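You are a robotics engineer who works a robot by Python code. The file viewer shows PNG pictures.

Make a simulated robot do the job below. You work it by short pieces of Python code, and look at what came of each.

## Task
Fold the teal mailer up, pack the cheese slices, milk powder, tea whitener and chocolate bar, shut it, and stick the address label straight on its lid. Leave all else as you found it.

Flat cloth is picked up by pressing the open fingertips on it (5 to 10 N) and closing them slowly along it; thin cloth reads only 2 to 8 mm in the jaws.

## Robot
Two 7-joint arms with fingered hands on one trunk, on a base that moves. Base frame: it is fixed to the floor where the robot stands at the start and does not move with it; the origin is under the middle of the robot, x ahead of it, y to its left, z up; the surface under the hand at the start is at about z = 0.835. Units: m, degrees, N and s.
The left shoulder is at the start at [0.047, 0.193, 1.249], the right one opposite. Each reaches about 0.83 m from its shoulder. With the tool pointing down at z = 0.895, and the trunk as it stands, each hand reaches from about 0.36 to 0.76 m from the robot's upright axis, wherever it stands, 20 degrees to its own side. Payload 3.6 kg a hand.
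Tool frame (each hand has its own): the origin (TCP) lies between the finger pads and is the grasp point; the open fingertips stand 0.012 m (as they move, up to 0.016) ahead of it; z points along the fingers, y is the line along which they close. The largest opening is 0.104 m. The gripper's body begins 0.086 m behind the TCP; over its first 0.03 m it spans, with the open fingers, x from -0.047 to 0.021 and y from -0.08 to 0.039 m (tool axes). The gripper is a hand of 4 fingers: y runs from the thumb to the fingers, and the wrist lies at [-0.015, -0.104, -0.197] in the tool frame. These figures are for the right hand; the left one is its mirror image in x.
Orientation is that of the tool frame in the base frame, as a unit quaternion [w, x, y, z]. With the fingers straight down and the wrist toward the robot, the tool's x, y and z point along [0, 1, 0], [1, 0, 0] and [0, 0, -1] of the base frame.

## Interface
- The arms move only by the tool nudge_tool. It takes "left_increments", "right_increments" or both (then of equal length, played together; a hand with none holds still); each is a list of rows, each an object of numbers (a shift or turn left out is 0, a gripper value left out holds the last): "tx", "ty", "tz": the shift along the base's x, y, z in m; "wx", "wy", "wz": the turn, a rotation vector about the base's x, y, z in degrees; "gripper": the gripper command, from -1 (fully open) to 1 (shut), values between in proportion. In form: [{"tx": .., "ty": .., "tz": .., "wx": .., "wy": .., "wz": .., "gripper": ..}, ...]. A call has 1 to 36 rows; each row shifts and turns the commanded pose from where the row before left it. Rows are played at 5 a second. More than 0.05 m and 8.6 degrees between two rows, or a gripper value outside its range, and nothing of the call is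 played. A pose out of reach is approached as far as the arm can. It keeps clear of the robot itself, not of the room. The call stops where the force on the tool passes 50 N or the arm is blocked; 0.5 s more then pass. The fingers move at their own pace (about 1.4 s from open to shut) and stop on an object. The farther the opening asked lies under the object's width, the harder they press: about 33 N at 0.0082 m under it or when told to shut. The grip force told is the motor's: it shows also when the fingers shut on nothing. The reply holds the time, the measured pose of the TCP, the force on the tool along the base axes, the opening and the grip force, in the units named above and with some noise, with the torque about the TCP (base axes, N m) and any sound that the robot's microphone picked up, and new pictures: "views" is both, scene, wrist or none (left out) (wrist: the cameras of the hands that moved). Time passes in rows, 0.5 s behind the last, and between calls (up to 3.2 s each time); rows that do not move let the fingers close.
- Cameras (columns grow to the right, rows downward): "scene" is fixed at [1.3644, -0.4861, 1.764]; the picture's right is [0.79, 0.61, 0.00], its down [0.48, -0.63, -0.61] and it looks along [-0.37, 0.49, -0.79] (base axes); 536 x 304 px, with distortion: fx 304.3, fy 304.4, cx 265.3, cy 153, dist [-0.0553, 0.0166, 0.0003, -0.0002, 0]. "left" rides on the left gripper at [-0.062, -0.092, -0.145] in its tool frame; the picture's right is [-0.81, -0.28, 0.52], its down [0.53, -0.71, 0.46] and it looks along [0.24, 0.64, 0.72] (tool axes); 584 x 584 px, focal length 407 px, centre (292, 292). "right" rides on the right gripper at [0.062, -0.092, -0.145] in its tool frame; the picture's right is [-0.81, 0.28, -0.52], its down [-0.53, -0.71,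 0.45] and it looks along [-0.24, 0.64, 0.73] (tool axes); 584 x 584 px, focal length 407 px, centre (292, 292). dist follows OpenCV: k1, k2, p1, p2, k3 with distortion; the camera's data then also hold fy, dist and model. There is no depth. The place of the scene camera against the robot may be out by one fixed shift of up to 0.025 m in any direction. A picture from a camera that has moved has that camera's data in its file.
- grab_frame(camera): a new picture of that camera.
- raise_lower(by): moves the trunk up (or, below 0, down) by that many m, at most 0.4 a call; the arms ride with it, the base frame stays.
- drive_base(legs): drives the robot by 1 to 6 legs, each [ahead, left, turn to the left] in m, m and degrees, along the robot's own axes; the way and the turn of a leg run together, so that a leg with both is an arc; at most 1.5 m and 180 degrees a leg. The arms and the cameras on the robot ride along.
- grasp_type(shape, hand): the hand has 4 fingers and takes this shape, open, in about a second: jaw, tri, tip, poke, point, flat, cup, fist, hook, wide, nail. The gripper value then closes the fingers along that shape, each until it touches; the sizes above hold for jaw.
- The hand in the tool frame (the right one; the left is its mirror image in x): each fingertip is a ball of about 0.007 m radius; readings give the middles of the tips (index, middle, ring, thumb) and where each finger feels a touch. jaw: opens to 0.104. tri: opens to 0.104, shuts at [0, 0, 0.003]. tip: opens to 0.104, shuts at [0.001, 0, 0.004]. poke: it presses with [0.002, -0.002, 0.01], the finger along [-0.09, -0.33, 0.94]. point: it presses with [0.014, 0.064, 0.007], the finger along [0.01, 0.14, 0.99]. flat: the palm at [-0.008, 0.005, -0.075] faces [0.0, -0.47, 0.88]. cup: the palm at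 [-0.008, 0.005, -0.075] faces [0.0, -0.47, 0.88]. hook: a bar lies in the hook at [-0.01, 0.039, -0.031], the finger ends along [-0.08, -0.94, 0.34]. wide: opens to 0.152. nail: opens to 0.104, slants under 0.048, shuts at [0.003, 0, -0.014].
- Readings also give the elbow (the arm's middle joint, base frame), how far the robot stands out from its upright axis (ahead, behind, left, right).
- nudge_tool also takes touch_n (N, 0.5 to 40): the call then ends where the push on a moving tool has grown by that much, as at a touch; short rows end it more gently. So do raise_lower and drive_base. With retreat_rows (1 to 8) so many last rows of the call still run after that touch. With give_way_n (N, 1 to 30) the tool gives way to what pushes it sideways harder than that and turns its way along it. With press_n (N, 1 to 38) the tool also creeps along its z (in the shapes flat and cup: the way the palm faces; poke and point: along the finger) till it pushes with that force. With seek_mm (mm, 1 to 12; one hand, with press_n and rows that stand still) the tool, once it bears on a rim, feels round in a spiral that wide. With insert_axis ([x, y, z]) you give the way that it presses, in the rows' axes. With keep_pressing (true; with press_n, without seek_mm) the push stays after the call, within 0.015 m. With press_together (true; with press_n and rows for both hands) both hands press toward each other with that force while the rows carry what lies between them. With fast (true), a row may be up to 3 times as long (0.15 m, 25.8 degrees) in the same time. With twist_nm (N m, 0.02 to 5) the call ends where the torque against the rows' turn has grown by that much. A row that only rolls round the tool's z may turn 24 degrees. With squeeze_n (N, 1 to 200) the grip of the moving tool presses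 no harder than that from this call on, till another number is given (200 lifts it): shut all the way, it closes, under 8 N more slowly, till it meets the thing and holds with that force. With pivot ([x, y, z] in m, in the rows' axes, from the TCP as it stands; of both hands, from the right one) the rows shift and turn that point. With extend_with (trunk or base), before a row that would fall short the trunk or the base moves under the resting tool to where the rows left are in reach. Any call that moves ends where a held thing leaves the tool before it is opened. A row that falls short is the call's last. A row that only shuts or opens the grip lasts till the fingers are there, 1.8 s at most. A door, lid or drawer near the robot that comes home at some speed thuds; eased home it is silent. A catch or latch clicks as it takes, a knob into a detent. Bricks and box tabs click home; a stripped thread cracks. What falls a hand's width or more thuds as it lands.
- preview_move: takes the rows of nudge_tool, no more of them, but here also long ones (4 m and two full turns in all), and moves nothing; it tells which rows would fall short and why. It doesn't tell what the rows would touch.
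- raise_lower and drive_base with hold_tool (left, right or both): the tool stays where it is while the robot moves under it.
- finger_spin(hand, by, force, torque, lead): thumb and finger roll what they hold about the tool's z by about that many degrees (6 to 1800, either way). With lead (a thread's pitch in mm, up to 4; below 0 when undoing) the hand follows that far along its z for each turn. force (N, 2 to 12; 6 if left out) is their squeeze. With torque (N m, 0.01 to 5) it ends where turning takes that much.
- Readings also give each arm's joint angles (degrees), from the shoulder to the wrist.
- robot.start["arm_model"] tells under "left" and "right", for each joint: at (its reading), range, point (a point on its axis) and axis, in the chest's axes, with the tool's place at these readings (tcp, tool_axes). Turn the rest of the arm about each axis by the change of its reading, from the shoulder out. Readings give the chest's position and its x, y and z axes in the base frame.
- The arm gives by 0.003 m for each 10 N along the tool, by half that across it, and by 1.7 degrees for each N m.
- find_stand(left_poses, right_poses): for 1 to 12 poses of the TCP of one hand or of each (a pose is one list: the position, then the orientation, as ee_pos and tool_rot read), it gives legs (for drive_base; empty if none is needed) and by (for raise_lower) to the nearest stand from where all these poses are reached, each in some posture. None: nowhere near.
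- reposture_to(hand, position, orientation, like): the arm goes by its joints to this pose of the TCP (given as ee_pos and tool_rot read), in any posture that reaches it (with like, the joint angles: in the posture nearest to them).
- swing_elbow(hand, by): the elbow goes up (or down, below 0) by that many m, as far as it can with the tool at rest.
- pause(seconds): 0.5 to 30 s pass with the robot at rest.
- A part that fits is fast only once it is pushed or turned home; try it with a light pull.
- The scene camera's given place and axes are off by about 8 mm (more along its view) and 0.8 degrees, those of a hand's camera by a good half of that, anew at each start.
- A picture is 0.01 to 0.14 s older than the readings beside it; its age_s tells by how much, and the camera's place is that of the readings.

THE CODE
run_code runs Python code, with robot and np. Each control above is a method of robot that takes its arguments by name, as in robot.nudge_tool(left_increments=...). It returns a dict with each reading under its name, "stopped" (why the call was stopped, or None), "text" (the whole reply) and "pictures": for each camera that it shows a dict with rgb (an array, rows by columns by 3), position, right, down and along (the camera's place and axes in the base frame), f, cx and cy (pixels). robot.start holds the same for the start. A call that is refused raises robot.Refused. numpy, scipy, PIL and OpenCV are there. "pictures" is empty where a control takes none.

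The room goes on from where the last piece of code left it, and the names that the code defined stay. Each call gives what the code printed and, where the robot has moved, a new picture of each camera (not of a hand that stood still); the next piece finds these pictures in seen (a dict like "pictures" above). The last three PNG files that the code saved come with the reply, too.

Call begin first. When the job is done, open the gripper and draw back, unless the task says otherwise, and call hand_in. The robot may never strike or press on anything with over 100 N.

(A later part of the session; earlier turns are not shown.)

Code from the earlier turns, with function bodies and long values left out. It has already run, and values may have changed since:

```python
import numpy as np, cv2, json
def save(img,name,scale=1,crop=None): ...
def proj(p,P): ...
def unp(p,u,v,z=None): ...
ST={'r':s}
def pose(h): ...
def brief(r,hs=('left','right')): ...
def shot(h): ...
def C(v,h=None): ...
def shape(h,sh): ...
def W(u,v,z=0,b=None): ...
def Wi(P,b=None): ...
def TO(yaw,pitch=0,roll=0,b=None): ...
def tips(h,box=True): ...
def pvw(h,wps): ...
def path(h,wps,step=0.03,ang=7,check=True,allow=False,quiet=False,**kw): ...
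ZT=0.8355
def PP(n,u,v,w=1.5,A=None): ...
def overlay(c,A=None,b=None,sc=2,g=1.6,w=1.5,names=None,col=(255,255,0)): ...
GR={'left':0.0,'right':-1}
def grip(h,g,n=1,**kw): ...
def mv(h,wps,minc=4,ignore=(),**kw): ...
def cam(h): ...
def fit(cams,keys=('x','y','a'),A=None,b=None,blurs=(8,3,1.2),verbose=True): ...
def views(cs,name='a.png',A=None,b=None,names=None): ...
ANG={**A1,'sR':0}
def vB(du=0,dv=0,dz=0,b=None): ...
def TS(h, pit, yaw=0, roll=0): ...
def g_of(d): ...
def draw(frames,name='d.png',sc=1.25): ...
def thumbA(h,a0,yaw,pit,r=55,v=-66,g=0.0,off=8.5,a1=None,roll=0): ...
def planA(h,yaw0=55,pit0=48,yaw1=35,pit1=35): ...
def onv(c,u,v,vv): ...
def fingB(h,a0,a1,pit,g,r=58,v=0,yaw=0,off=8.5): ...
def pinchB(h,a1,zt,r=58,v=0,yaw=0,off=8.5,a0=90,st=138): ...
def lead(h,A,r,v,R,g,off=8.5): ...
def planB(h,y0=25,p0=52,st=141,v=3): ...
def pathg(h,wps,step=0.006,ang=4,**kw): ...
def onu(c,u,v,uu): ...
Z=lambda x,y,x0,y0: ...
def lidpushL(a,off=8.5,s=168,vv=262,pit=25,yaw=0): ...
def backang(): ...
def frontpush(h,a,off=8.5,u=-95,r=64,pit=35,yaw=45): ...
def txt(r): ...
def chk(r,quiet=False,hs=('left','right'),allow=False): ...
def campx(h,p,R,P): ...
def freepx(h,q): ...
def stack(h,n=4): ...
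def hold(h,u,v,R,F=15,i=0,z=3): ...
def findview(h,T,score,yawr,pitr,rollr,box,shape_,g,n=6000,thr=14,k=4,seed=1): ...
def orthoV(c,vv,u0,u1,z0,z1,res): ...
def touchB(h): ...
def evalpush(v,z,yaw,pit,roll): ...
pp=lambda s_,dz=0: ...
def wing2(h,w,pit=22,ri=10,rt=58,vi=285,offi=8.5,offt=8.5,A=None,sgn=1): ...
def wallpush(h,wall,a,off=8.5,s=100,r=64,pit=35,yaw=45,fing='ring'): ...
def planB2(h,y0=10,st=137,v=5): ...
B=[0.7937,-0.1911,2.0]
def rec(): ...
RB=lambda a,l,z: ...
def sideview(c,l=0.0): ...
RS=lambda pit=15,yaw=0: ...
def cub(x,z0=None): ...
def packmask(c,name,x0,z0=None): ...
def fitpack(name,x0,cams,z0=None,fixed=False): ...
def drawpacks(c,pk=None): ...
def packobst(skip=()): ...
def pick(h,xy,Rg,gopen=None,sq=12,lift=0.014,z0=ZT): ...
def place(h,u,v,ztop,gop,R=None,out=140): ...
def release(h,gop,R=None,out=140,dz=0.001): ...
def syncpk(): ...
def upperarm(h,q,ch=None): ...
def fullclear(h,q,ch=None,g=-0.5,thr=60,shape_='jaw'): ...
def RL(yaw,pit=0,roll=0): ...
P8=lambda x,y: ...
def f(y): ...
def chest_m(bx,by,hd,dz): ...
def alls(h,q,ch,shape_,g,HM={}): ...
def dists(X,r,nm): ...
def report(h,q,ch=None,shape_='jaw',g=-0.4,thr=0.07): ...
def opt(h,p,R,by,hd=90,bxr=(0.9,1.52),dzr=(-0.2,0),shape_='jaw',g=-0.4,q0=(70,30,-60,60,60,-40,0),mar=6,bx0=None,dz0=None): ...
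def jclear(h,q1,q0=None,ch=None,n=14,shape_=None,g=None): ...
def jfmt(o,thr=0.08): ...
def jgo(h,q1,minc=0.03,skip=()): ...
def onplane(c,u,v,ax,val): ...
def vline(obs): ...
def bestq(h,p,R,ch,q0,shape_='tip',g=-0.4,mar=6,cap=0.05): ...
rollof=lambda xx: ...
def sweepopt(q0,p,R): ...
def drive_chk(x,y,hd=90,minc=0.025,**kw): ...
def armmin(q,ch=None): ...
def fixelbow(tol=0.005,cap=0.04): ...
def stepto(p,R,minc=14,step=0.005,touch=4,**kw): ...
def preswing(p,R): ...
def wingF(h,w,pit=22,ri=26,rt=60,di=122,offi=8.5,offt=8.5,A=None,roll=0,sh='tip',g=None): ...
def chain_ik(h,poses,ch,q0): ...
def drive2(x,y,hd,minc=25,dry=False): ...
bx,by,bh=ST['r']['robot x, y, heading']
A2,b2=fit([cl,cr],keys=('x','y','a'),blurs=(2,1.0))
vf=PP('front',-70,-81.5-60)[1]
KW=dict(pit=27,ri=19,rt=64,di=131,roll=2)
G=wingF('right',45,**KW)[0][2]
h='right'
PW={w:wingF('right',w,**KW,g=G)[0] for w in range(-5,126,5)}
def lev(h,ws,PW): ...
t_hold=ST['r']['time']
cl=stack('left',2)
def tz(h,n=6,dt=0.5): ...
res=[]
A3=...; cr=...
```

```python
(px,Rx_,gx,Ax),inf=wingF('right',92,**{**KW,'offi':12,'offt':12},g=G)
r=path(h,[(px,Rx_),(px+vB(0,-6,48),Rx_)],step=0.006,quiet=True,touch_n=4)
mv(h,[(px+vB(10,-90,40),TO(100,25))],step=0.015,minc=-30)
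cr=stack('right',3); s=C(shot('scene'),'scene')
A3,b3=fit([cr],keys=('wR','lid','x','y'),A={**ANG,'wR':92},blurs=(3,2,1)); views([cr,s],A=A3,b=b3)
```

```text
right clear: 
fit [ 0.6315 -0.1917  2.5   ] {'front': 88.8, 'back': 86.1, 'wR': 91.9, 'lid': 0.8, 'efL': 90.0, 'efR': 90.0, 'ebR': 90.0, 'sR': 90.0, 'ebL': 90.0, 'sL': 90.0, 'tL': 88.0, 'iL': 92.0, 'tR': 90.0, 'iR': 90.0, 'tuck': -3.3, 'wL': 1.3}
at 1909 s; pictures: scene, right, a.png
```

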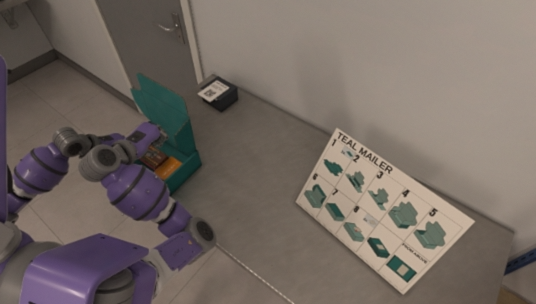

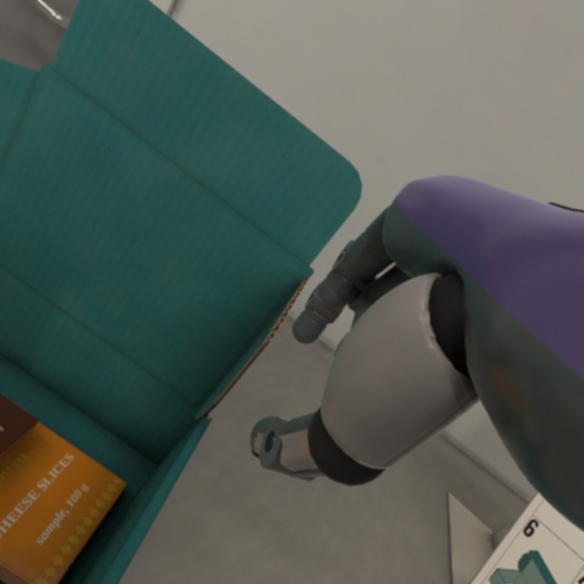

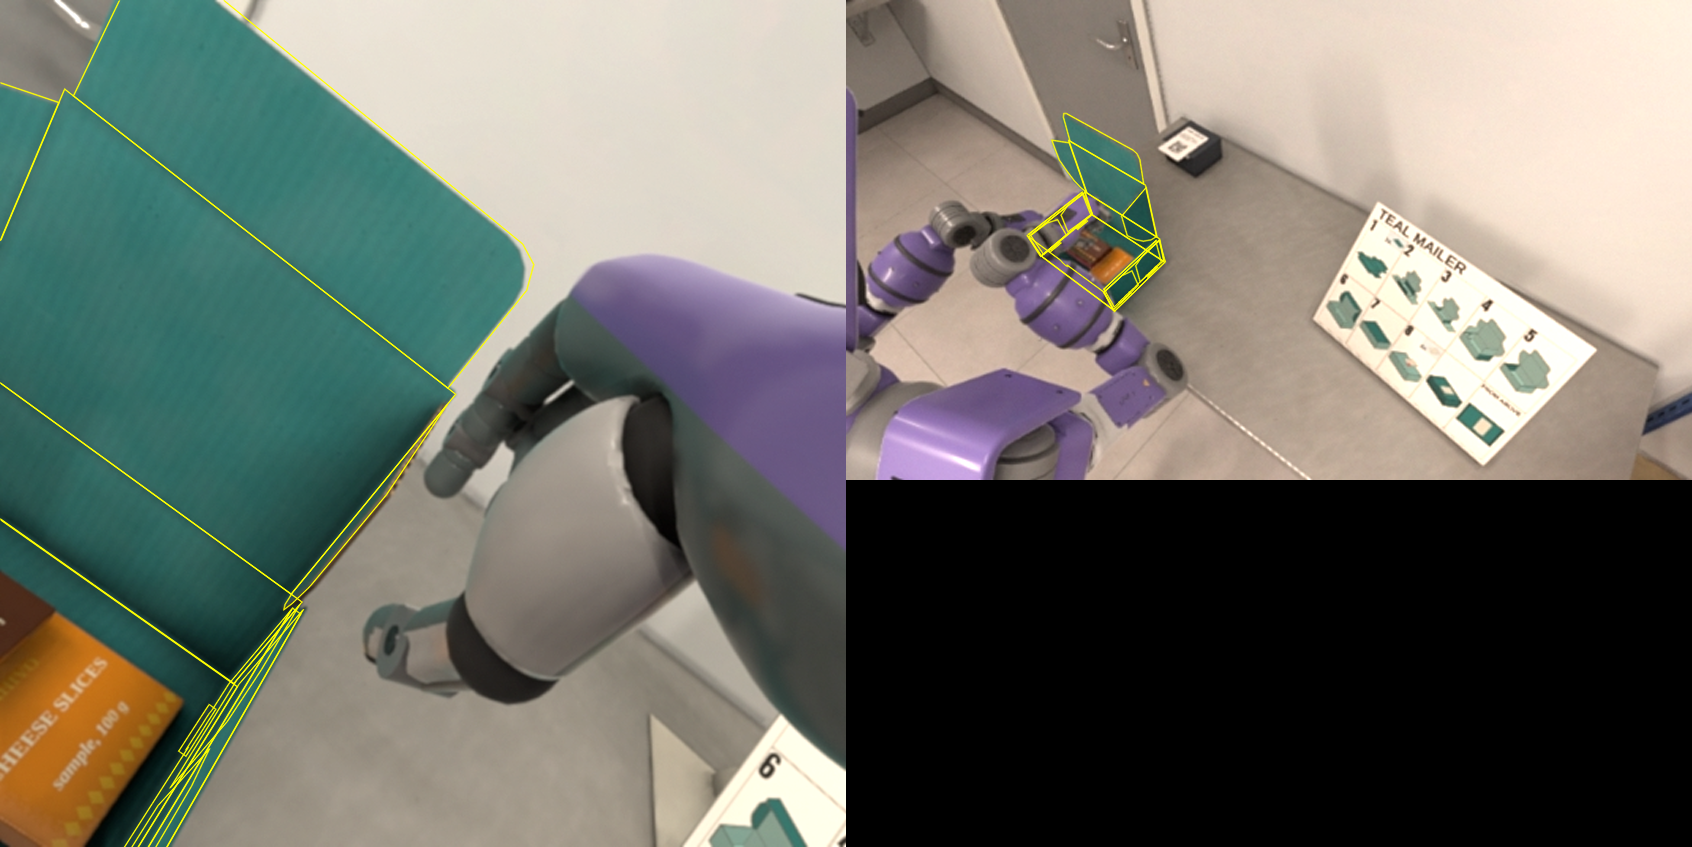

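```python
ANG['wR']=90; B[:]=[0.6308,-0.1915,2.5]; syncpk()
grip('left',0.4,1); mv('left',[(W(-72,vf-2,130),TO(90,2)),(W(-110,-150,190),TO(108,18))],step=0.02,minc=0)
mv('right',[(W(190,-110,200),TO(108,18))],step=0.02)
cr=stack('right',2); cl=stack('left',2)
drive2(0.95,-0.80,112); drive2(0.95,-0.80,90)
shape('right','jaw'); grip('right',0.4,1)
KW=dict(pit=27,ri=19,rt=64,di=131,roll=2)
shape('left','tip'); grip('left',G,1)
bx,by,bh=ST['r']['robot x, y, heading']
mv('left',[([bx-0.24,by+0.47,1.06],RS(20))],step=0.03); mv('right',[([bx+0.21,by+0.45,1.0],RS(15))],step=0.03)
drive2(0.36,-0.83,90); drive2(0.36,-0.83,73); drive2(0.385,-0.694,73)
print(Wi(pose('left')[0]),Wi(pose('right')[0]))
cl=stack('left',2); cr=stack('right',2)
A2,b2=fit([cl,cr],keys=('x','y','a','lid','wR','wL'),blurs=(2,1.0)); views([cl,cr],A=A2,b=b2)
```

```text
left clear: 10:front/thumb_tip 12:iL/ring 12:tL/ring 15:efL/ring 18:sL/ring
right clear: 
Traceback (most recent call last):
  File "code265", line 3, in <module>
    mv('right',[(W(190,-110,200),TO(108,18))],step=0.02)
    ~~^^^^^^^^^^^^^^^^^^^^^^^^^^^^^^^^^^^^^^^^^^^^^^^^^^
  File "code41", line 27, in mv
    return path(h,wps,**kw)
  File "code24", line 14, in path
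    if not t.startswith('every row'): raise Stop('preview: '+t)
                                      ^^^^^^^^^^^^^^^^^^^^^^^^^
Stop: preview: right hand would fall short: row 3 (row 3: joint 4, 6 at its end (1 is at the shoulder); short by 0.019 m and 2.0 degrees; the last pose is in reach with the trunk moved by 0.05 m; with extend_with the robot looks for a place from which the rows are in reach)
at 1913 s; pictures: scene, left
```

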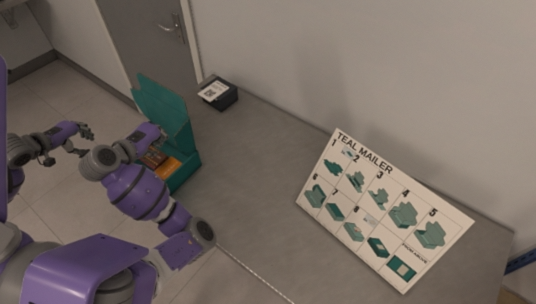

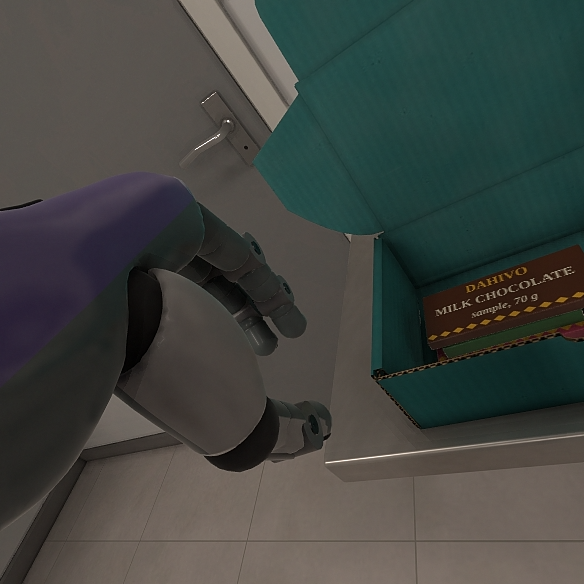

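```python
drive2(0.97,-0.82,112); drive2(0.97,-0.82,90)
shape('right','jaw'); grip('right',0.4,1)
shape('left','tip'); grip('left',G,1)
bx,by,bh=ST['r']['robot x, y, heading']
mv('left',[([bx-0.24,by+0.47,1.06],RS(20))],step=0.03); mv('right',[([bx+0.21,by+0.45,1.0],RS(15))],step=0.03)
drive2(0.36,-0.83,90); drive2(0.36,-0.83,73); drive2(0.385,-0.694,73)
print(Wi(pose('left')[0]),Wi(pose('right')[0]))
cl=stack('left',2); cr=stack('right',2)
A2,b2=fit([cl,cr],keys=('x','y','a','lid','wR','wL'),blurs=(2,1.0)); views([cl,cr],A=A2,b=b2)
```

```text
drive clear 42:r:wR/index_tip
base [0.9687, -0.8185, 111.9]
drive clear 
base [0.9694, -0.8168, 89.8]
left clear: 
right clear: 
drive clear 
base [0.3432, -0.838, 91.5]
drive clear 
base [0.3604, -0.8337, 71.8]
drive clear 
base [0.3789, -0.6949, 73.2]
[-344.82052638   32.2715755   225.9       ] [  76.79415754 -134.77799289  163.5       ]
fit [ 0.6295 -0.1912  2.4705] {'front': 88.8, 'back': 86.1, 'wR': 77.8, 'lid': 0.7, 'efL': 90.0, 'efR': 90.0, 'ebR': 90.0, 'sR': 90.0, 'ebL': 90.0, 'sL': 90.0, 'tL': 88.0, 'iL': 92.0, 'tR': 90.0, 'iR': 90.0, 'tuck': -3.3, 'wL': -1.4}
at 1948 s; pictures: scene, right, left, a.png
```

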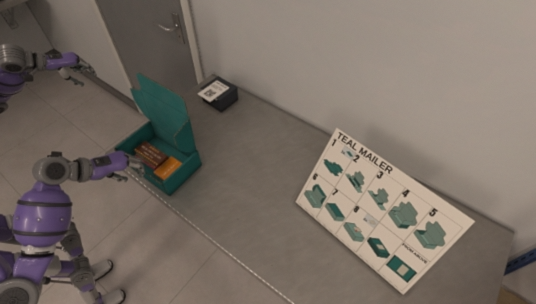

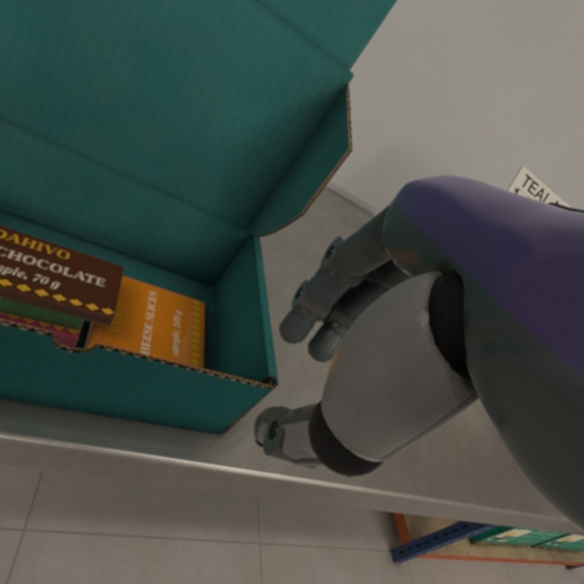

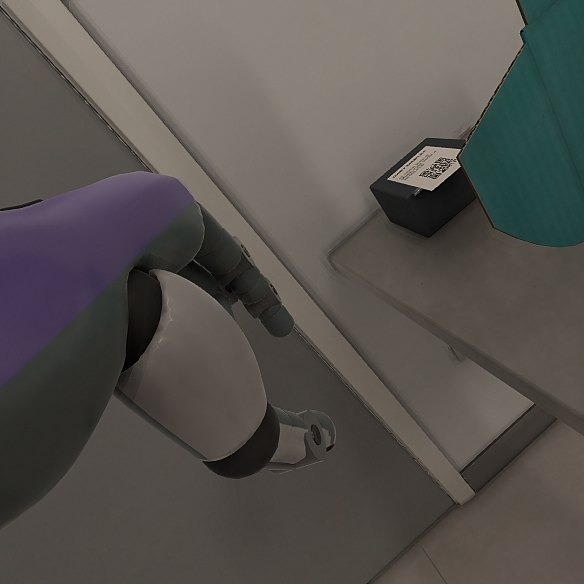

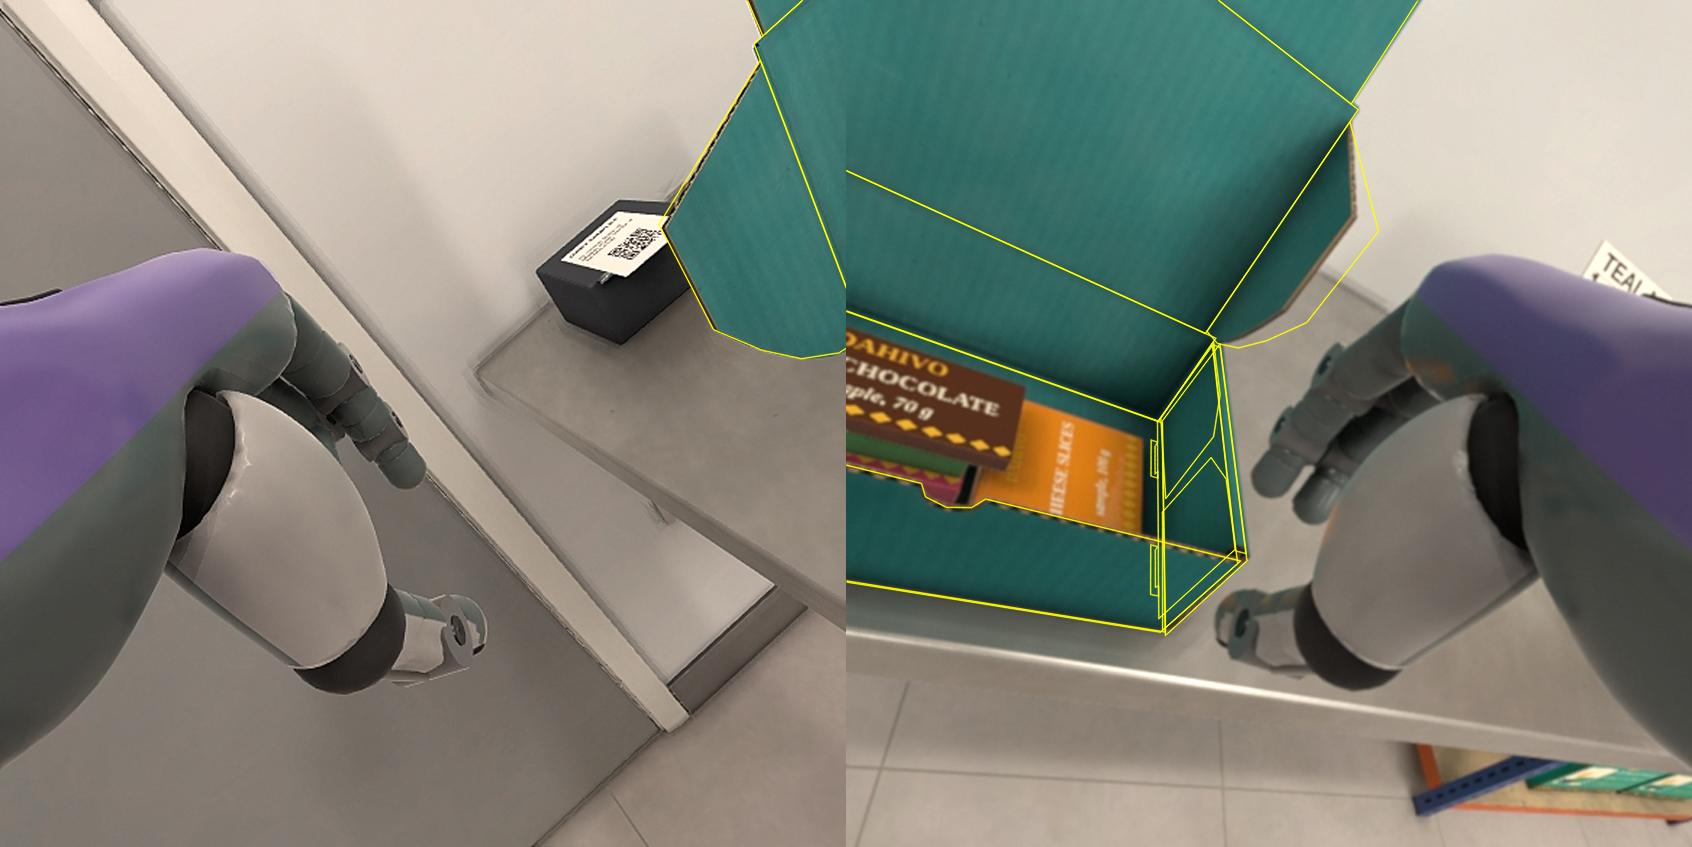

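```python
def angpx(c,name,pt,px,A=None,rng=(-20,140)):
    A=dict(A or ANG); ws=np.arange(rng[0],rng[1],0.25); d=[np.linalg.norm(proj(c,W(*PP(name,pt[0],pt[1],1.5,{**A,name:w})))-px) for w in ws]; i=int(np.nanargmin(d)); return ws[i],round(d[i],1)
B[:]=b2; ANG['lid']=0.7; ANG['wL']=0
print(angpx(cr,'wR',(189,292),((1354-847)/1.45,214/1.45)))
Rl=TO(90,2)
mv('right',[(W(72,vf,125),Rl),(W(72,vf,62),Rl)],step=0.012)
r=grip('right',1,1,squeeze_n=15); r=chk(robot.pause(seconds=1.0),hs=('right',)); GR['right']=0.95
h='left'
(pe,Re,ge,Ae),inf=wingF(h,0,**{**KW,'offi':12,'offt':12},g=G); print(inf)
PL={w:wingF(h,w,**KW,g=G)[0] for w in range(-5,126,5)}
way=[(W(-270,70,255),TS(h,27,30)),(pe+vB(-30,5,44),Re),(pe+vB(-6,1,42),Re)]
print(pvw(h,way+[(pe,Re)]+[PL[w][:2] for w in (0,20,40,60,80,100,120)]))
mv(h,way,step=0.015,ang=5); brief(ST['r'],(h,)); print(tips(h)[[0,3]])
cr=stack('right',2); cl=stack('left',3); views([cl,cr])
```

```text
(np.float64(91.75), np.float64(0.6))
right clear: 13:iR/ring 13:tR/ring 14:front/thumb_tip 17:efR/ring 19:sR/ring
R p [ 0.7032 -0.2735  0.8983] F [-0.4, -0.5, -0.5] T [-0.02, -0.05, 0.1] w 0.0 gf 15.1 J [39.5, 40.5, -27.0, 111.0, 36.1, -69.1, 16.5]
  > left_mean force: [-0.07, -0.05, -0.06]
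  > right_mean force: [-0.4, 0.23, 0.13]
  > right_touch: [[0.0065, 0.0028, 0.0038], [-0.0095, 0.0024, 0.0031], [-0.0281, 0.0022, 0.0006], [0.0001, -0.0011, 0.0029]]
  > stops so far: 2, the hardest at 54 N
(-26, 62, 109)
every row is in reach
left clear: 15:wL/thumb_tip 23:lid/index_tip 24:tuck/index
L p [ 0.4608 -0.101   1.0836] F [0.4, 0.4, -0.4] T [-0.01, -0.01, 0.01] w 0.0391 gf 0.0 J [88.3, 16.8, -26.0, 39.6, 96.5, -98.7, -80.9]
  > right_touch: [[0.0067, 0.0019, 0.003], [-0.0114, 0.001, 0.0024], [-0.0283, 0.0022, 0.0013], [-0.0001, -0.0006, 0.0025]]
  > left joints allow a turn about the tool's z of: [10.0, -210.0]
  > stops so far: 2, the hardest at 54 N
[[-142.2   84.9  256.7]
 [-186.4  108.3  232.8]]
at 1959 s; pictures: scene, right, left, a.png
```

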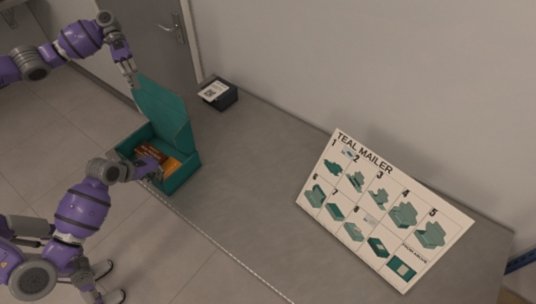

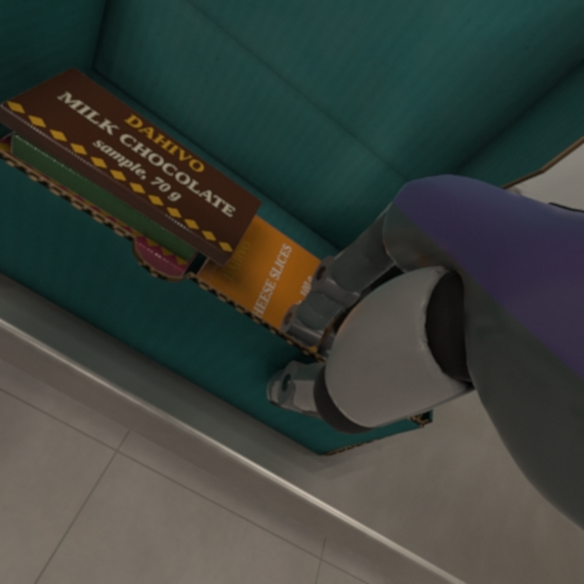

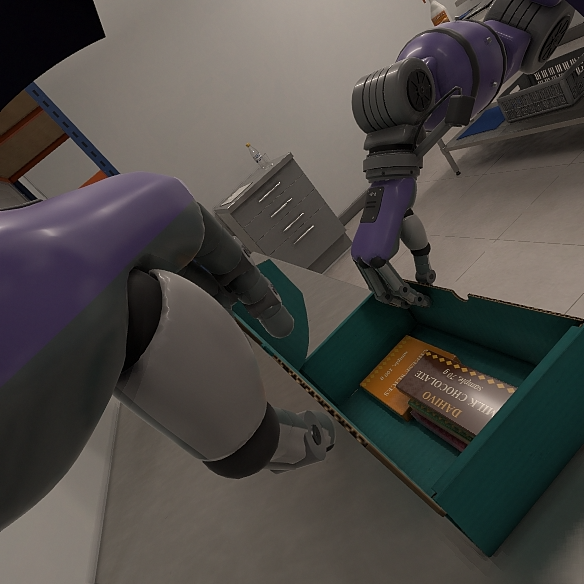

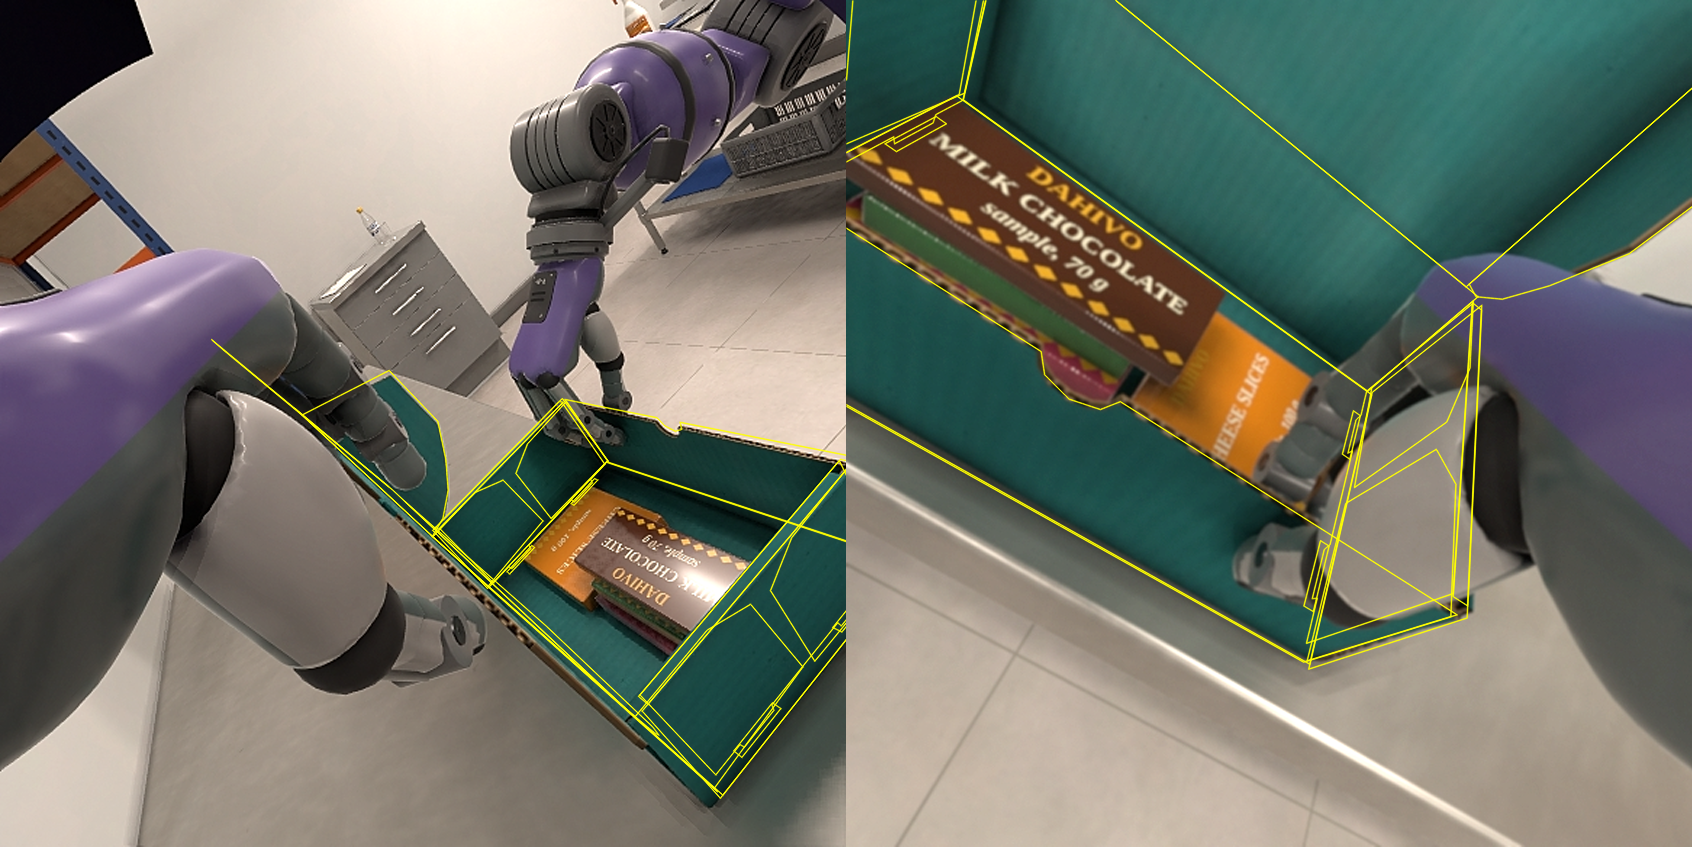

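```python
ANG['wR']=92
k=1/1.45
for px in ((370*k,492*k),(450*k,572*k),(530*k,645*k)):
    print([np.round(Wi(unp(cl,*px,ZT+z/1000)),1) for z in (212,237)])
print('corner',Wi(unp(cl,712*k,806*k,ZT)),'hinge',Wi(unp(cl,636*k,722*k,ZT+0.084)),'wing root',Wi(unp(cl,642*k,745*k,ZT+0.09)))
print(PP('wL',-189,292),PP('wL',-118,317),PP('wL',-118,166))
A2,b2=fit([cl,cr],keys=('x','y','a','lid','wL'),blurs=(4,2,1.0)); views([cl,cr],A=A2,b=b2)
```

```text
[array([-26.8, 101.2, 212. ]), array([-88.3, 102.1, 237. ])]
[array([-135.8,  102.1,  212. ]), array([-174.5,  102.9,  237. ])]
[array([-190.1,  101.2,  212. ]), array([-217.5,  102.2,  237. ])]
corner [-127.78449863   88.63315416    0.        ] hinge [-130.99726052   88.61204348   84.        ] wing root [-144.50652865   94.53634402   90.        ]
[-189.           94.25641412  211.60937082] [-118.           95.65195174  236.57038992] [-118.           87.22290449   85.80583453]
fit [ 0.6298 -0.1877  1.1171] {'front': 88.8, 'back': 86.1, 'wR': 92.0, 'lid': 0.4, 'efL': 90.0, 'efR': 90.0, 'ebR': 90.0, 'sR': 90.0, 'ebL': 90.0, 'sL': 90.0, 'tL': 88.0, 'iL': 92.0, 'tR': 90.0, 'iR': 90.0, 'tuck': -3.3, 'wL': 1.7}
at 1959 s; pictures: a.png
```

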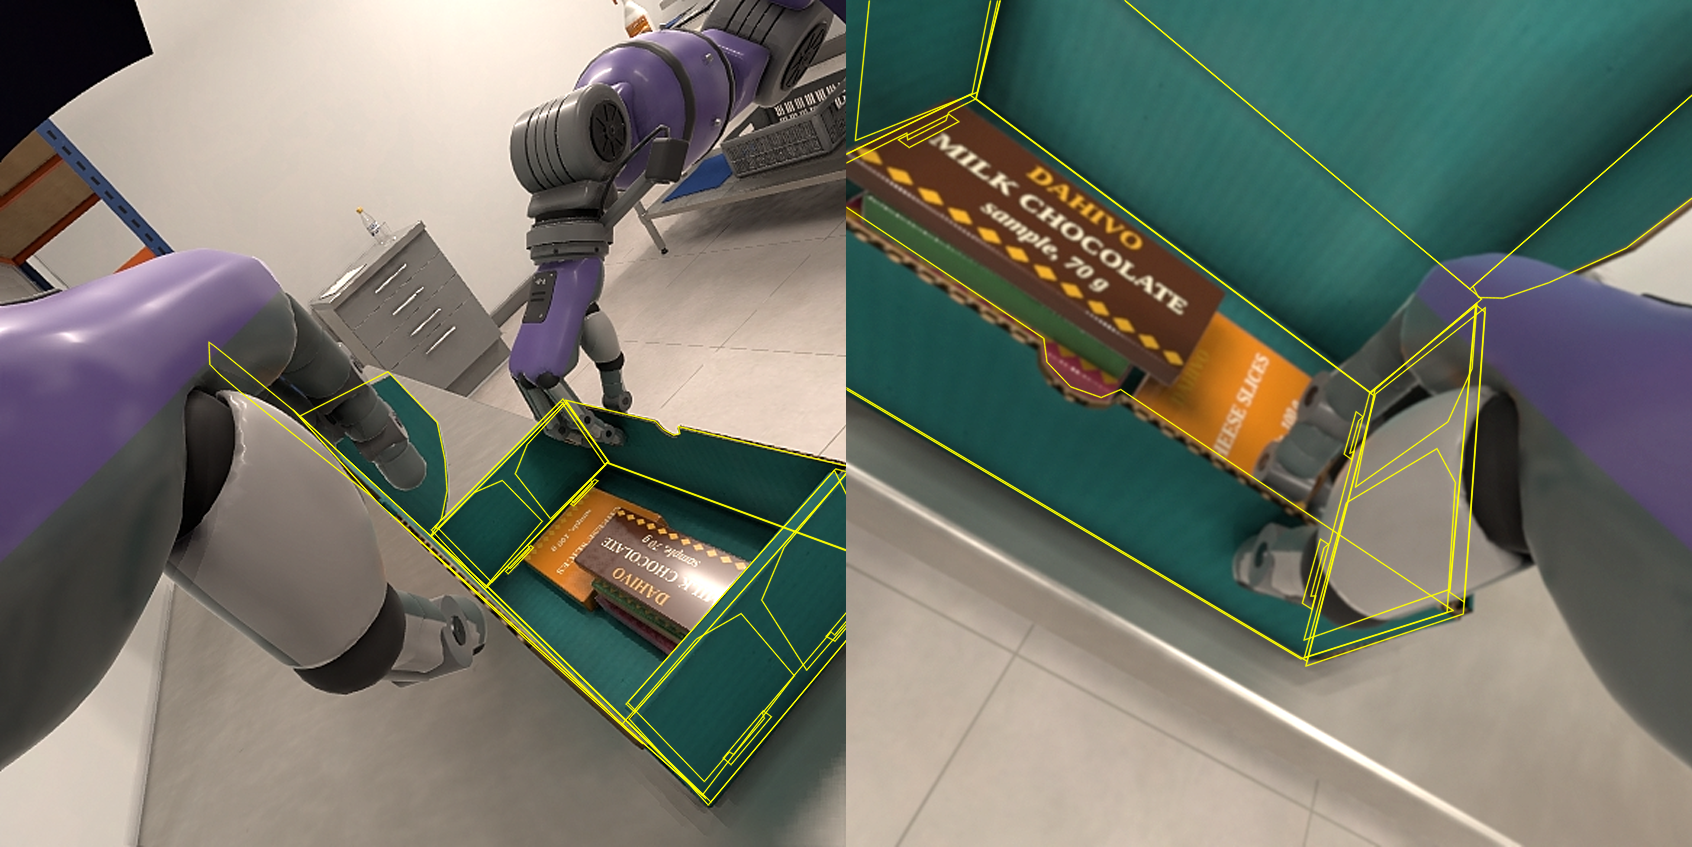

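```python
off=lambda w:vB(0,float(np.interp(w,[0,70],[6.5,1])),0)
PL={w:(wingF(h,w,**KW,g=G)[0][0]+off(w),)+wingF(h,w,**KW,g=G)[0][1:] for w in range(-5,126,5)}
r=path(h,[(pe+off(0)+vB(-4,1,36),Re),(pe+off(0),Re)],step=0.005,quiet=True,touch_n=2.5); print(tips(h)[[0,3]],r.get('left_touch'))
c0=cam(h)
lev(h,[5],PL); lev(h,[10,15],PL); lev(h,[20,25,30],PL)
cl=stack('left',2); views([c0,cl],A={**ANG,'wL':28})
```

```text
[[-139.2   86.4  213.5]
 [-183.4  109.7  189.6]] None
5 touch [[-142.8, 96.3, 214.7], [-178.2, 94.8, 197.6]] F [ 0.3 -0.  -0.1] T [0.02, -0.04, -0.05] w 0.0338 other [-1.   0.6  0.2] [ 74.  21. -23.  61.  93. -84. -68.]
15 touch [[-137.3, 93.2, 215.3], [-180.6, 85.3, 194.2]] F [-0.5  0.1  1.4] T [0.0, 0.01, -0.12] w 0.039 other [-0.2  0.2 -0. ] [ 67.  26. -23.  76.  89. -74. -55.]
30 touch [[-133.5, 86.5, 215.2], [-176.3, 69.2, 194.5]] F [-0.5 -0.5  2.2] T [0.03, 0.05, -0.11] w 0.039 other [-0.3  0.6  0.3] [ 59.  29. -23.  93.  75. -63. -34.]
at 1968 s; pictures: scene, left, a.png
```

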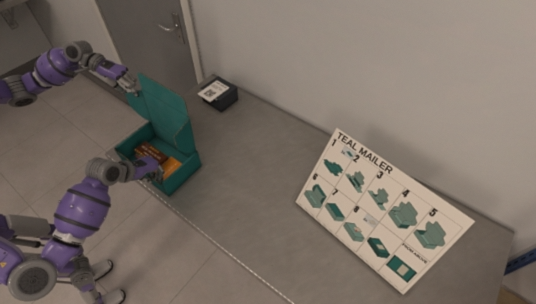

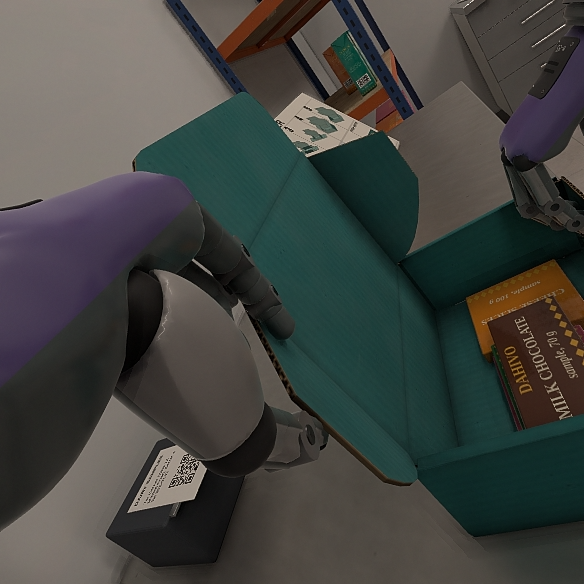

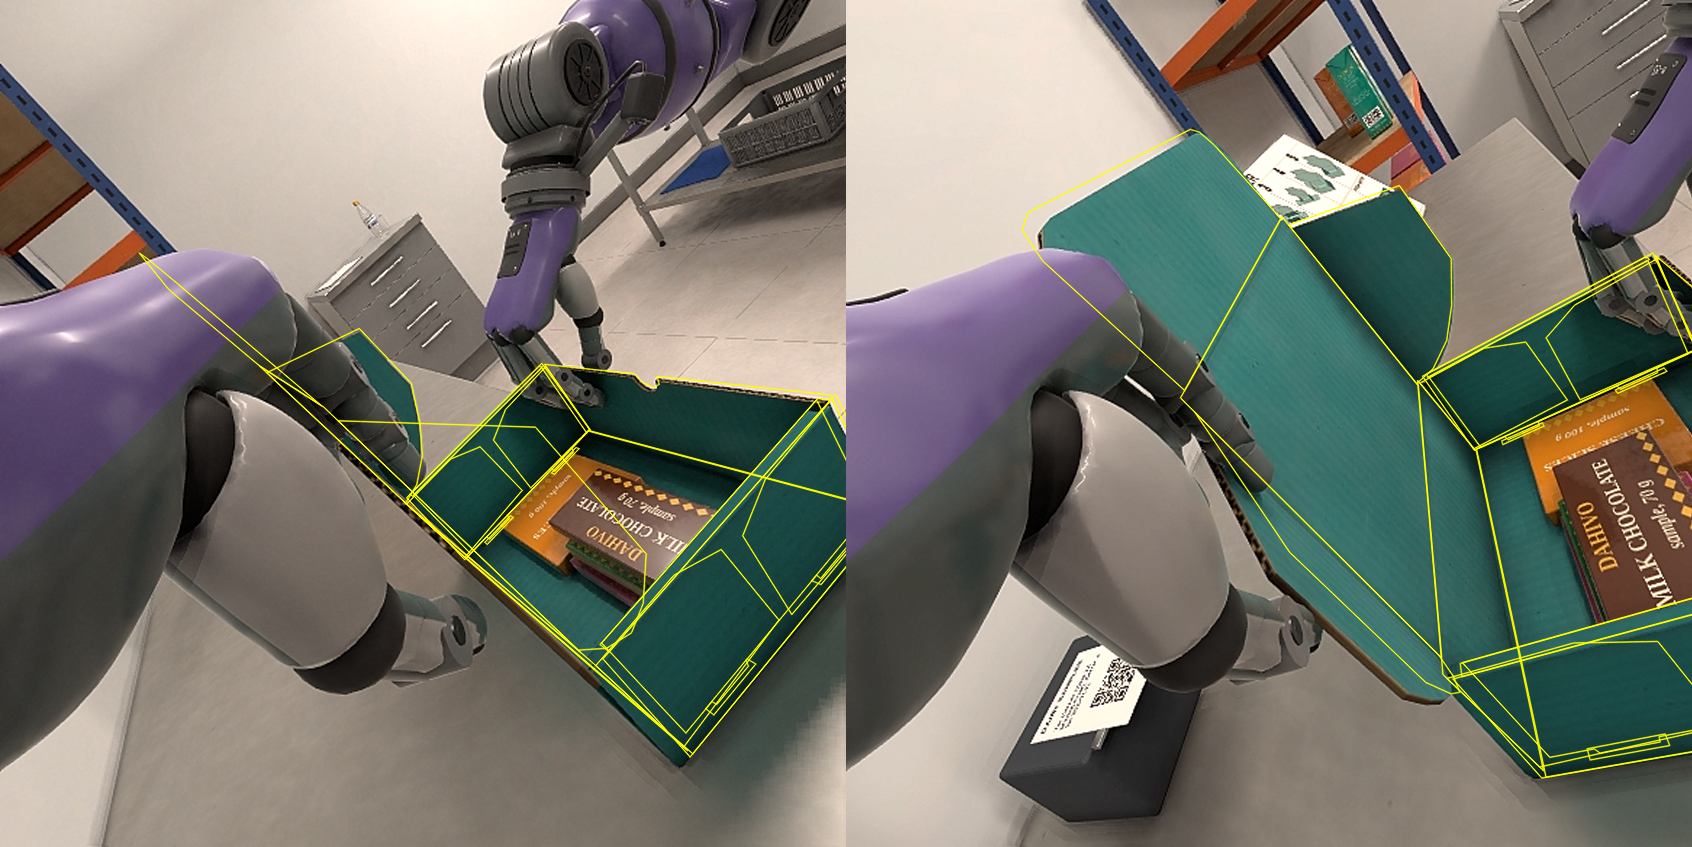

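```python
lev(h,[35,40,45,50],PL); lev(h,[55,60,65,70],PL); lev(h,[75,80,85,90],PL); lev(h,[95,100,105],PL); lev(h,[110,115,120],PL)
c0=stack('left',2); A3,_=fit([c0],keys=('wL','lid'),A={**ANG,'wL':116},blurs=(2,1)); views([c0,cam('right')],A=A3)
chk(robot.pause(seconds=30),True); chk(robot.pause(seconds=30),True); print(tz(h))
```

```text
50 touch [[-126.7, 80.0, 217.3], [-161.9, 48.8, 195.4]] F [ 0.2 -0.1  1.2] T [0.07, 0.05, -0.1] w 0.0394 other [-0.3  0.4 -0.4] [ 52.  26. -24. 110.  44. -61.  -3.]
70 touch [[-123.2, 76.8, 214.9], [-147.7, 34.9, 193.2]] F [ 1.2 -0.5  3. ] T [0.02, 0.08, -0.18] w 0.0399 other [-1.1  0.8  0.2] [ 47.  16. -27. 117.  10. -71.  17.]
90 touch [[-113.9, 77.1, 215.4], [-122.8, 31.6, 191.9]] F [ 0.6 -1.4  2.4] T [-0.01, 0.06, -0.13] w 0.0397 other [-0.4  0.6  0.2] [ 54.  12. -41. 114. -11. -85.  40.]
105 touch [[-110.1, 76.7, 215.7], [-106.8, 31.8, 191.1]] F [ 1.6 -0.5  0.5] T [0.01, 0.09, -0.17] w 0.0396 other [-0.7  0.1 -0.1] [ 59.   5. -47. 106. -24. -96.  51.]
120 touch [[-104.2, 80.0, 219.0], [-91.2, 37.4, 192.4]] F [ 2.5 -1.3  0.4] T [-0.11, 0.08, -0.17] w 0.0396 other [-1.9  2.2  0.1] [  65.   -2.  -51.   93.  -30. -106.   61.]
fit [ 0.6295 -0.1912  2.4705] {'front': 88.8, 'back': 86.1, 'wR': 92.0, 'lid': -0.5, 'efL': 90.0, 'efR': 90.0, 'ebR': 90.0, 'sR': 90.0, 'ebL': 90.0, 'sL': 90.0, 'tL': 88.0, 'iL': 92.0, 'tR': 90.0, 'iR': 90.0, 'tuck': -3.3, 'wL': 112.8}
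[-0.043  0.058 -0.138]
at 2043 s; pictures: scene, left, a.png
```

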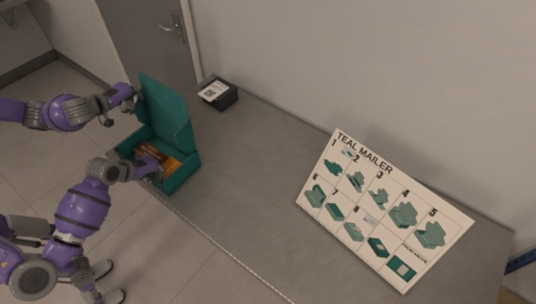

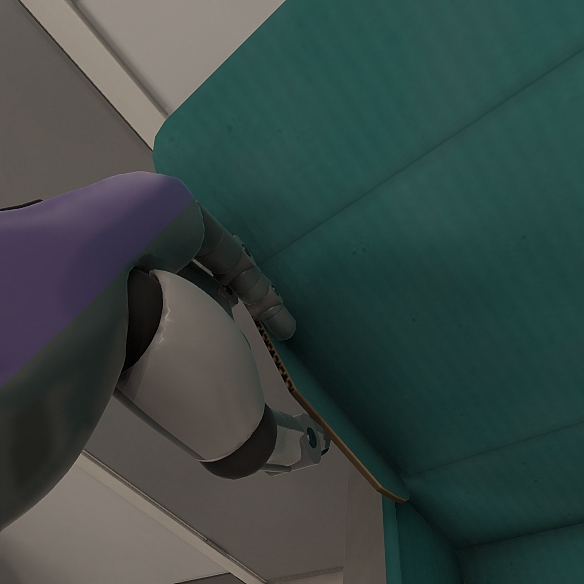

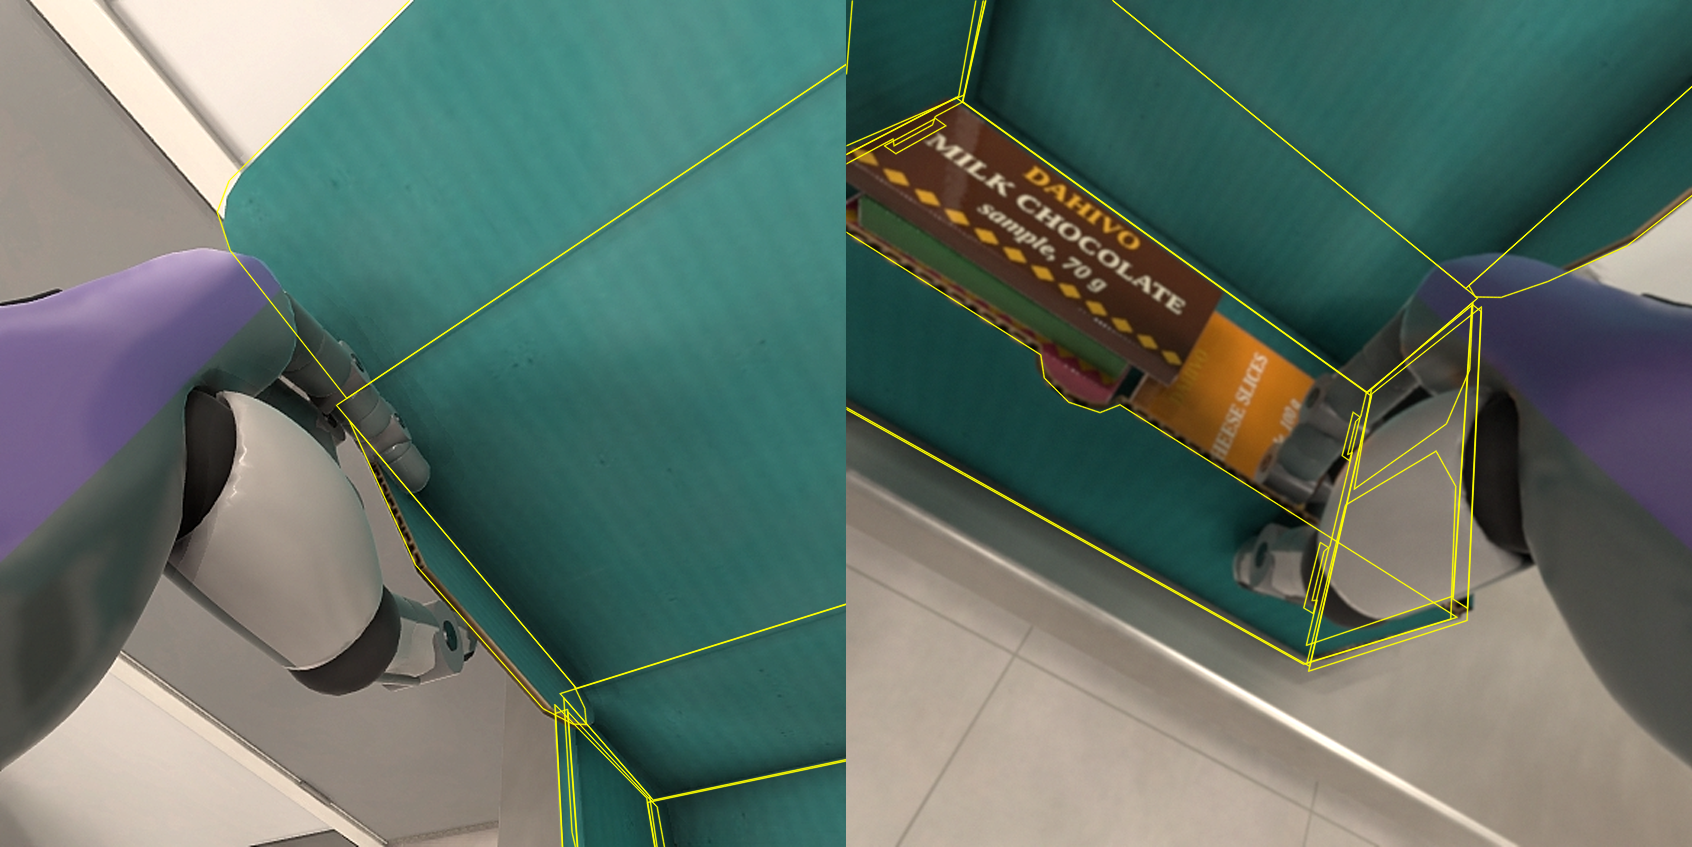

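```python
lev(h,[115,110],PL); lev(h,[105,100],PL); lev(h,[95],PL)
(px,Rx_,gx,Ax),inf=wingF(h,90,**{**KW,'offi':12,'offt':12},g=G)
r=path(h,[(px+off(90),Rx_),(px+vB(0,-5,48),Rx_)],step=0.006,quiet=True,touch_n=4)
mv(h,[(px+vB(-10,-80,36),TO(80,25))],step=0.015,minc=-30)
cl=stack('left',3); views([cl,cam('right')],A={**ANG,'wL':90})
```

```text
110 touch [[-110.7, 75.7, 217.6], [-100.5, 31.0, 190.8]] F [ 0.9 -0.1  0. ] T [0.02, 0.07, -0.05] w 0.04 other [-1.2  1.  -0.2] [  62.    4.  -50.  102.  -25. -101.   57.]
100 touch [[-112.0, 76.7, 216.2], [-109.3, 31.2, 191.9]] F [ 0.7 -0.1  0.2] T [0.01, 0.03, -0.02] w 0.0394 other [-1.1  0.8  0.2] [ 60.   9. -48. 109. -18. -94.  51.]
95 touch [[-113.9, 75.5, 216.5], [-114.7, 30.8, 192.2]] F [ 0.7 -0.2  0.1] T [0.01, -0.01, -0.08] w 0.0394 other [-0.1  0.2  0.1] [ 59.  13. -48. 112. -13. -90.  50.]
left clear:
at 2053 s; pictures: scene, left, a.png
```

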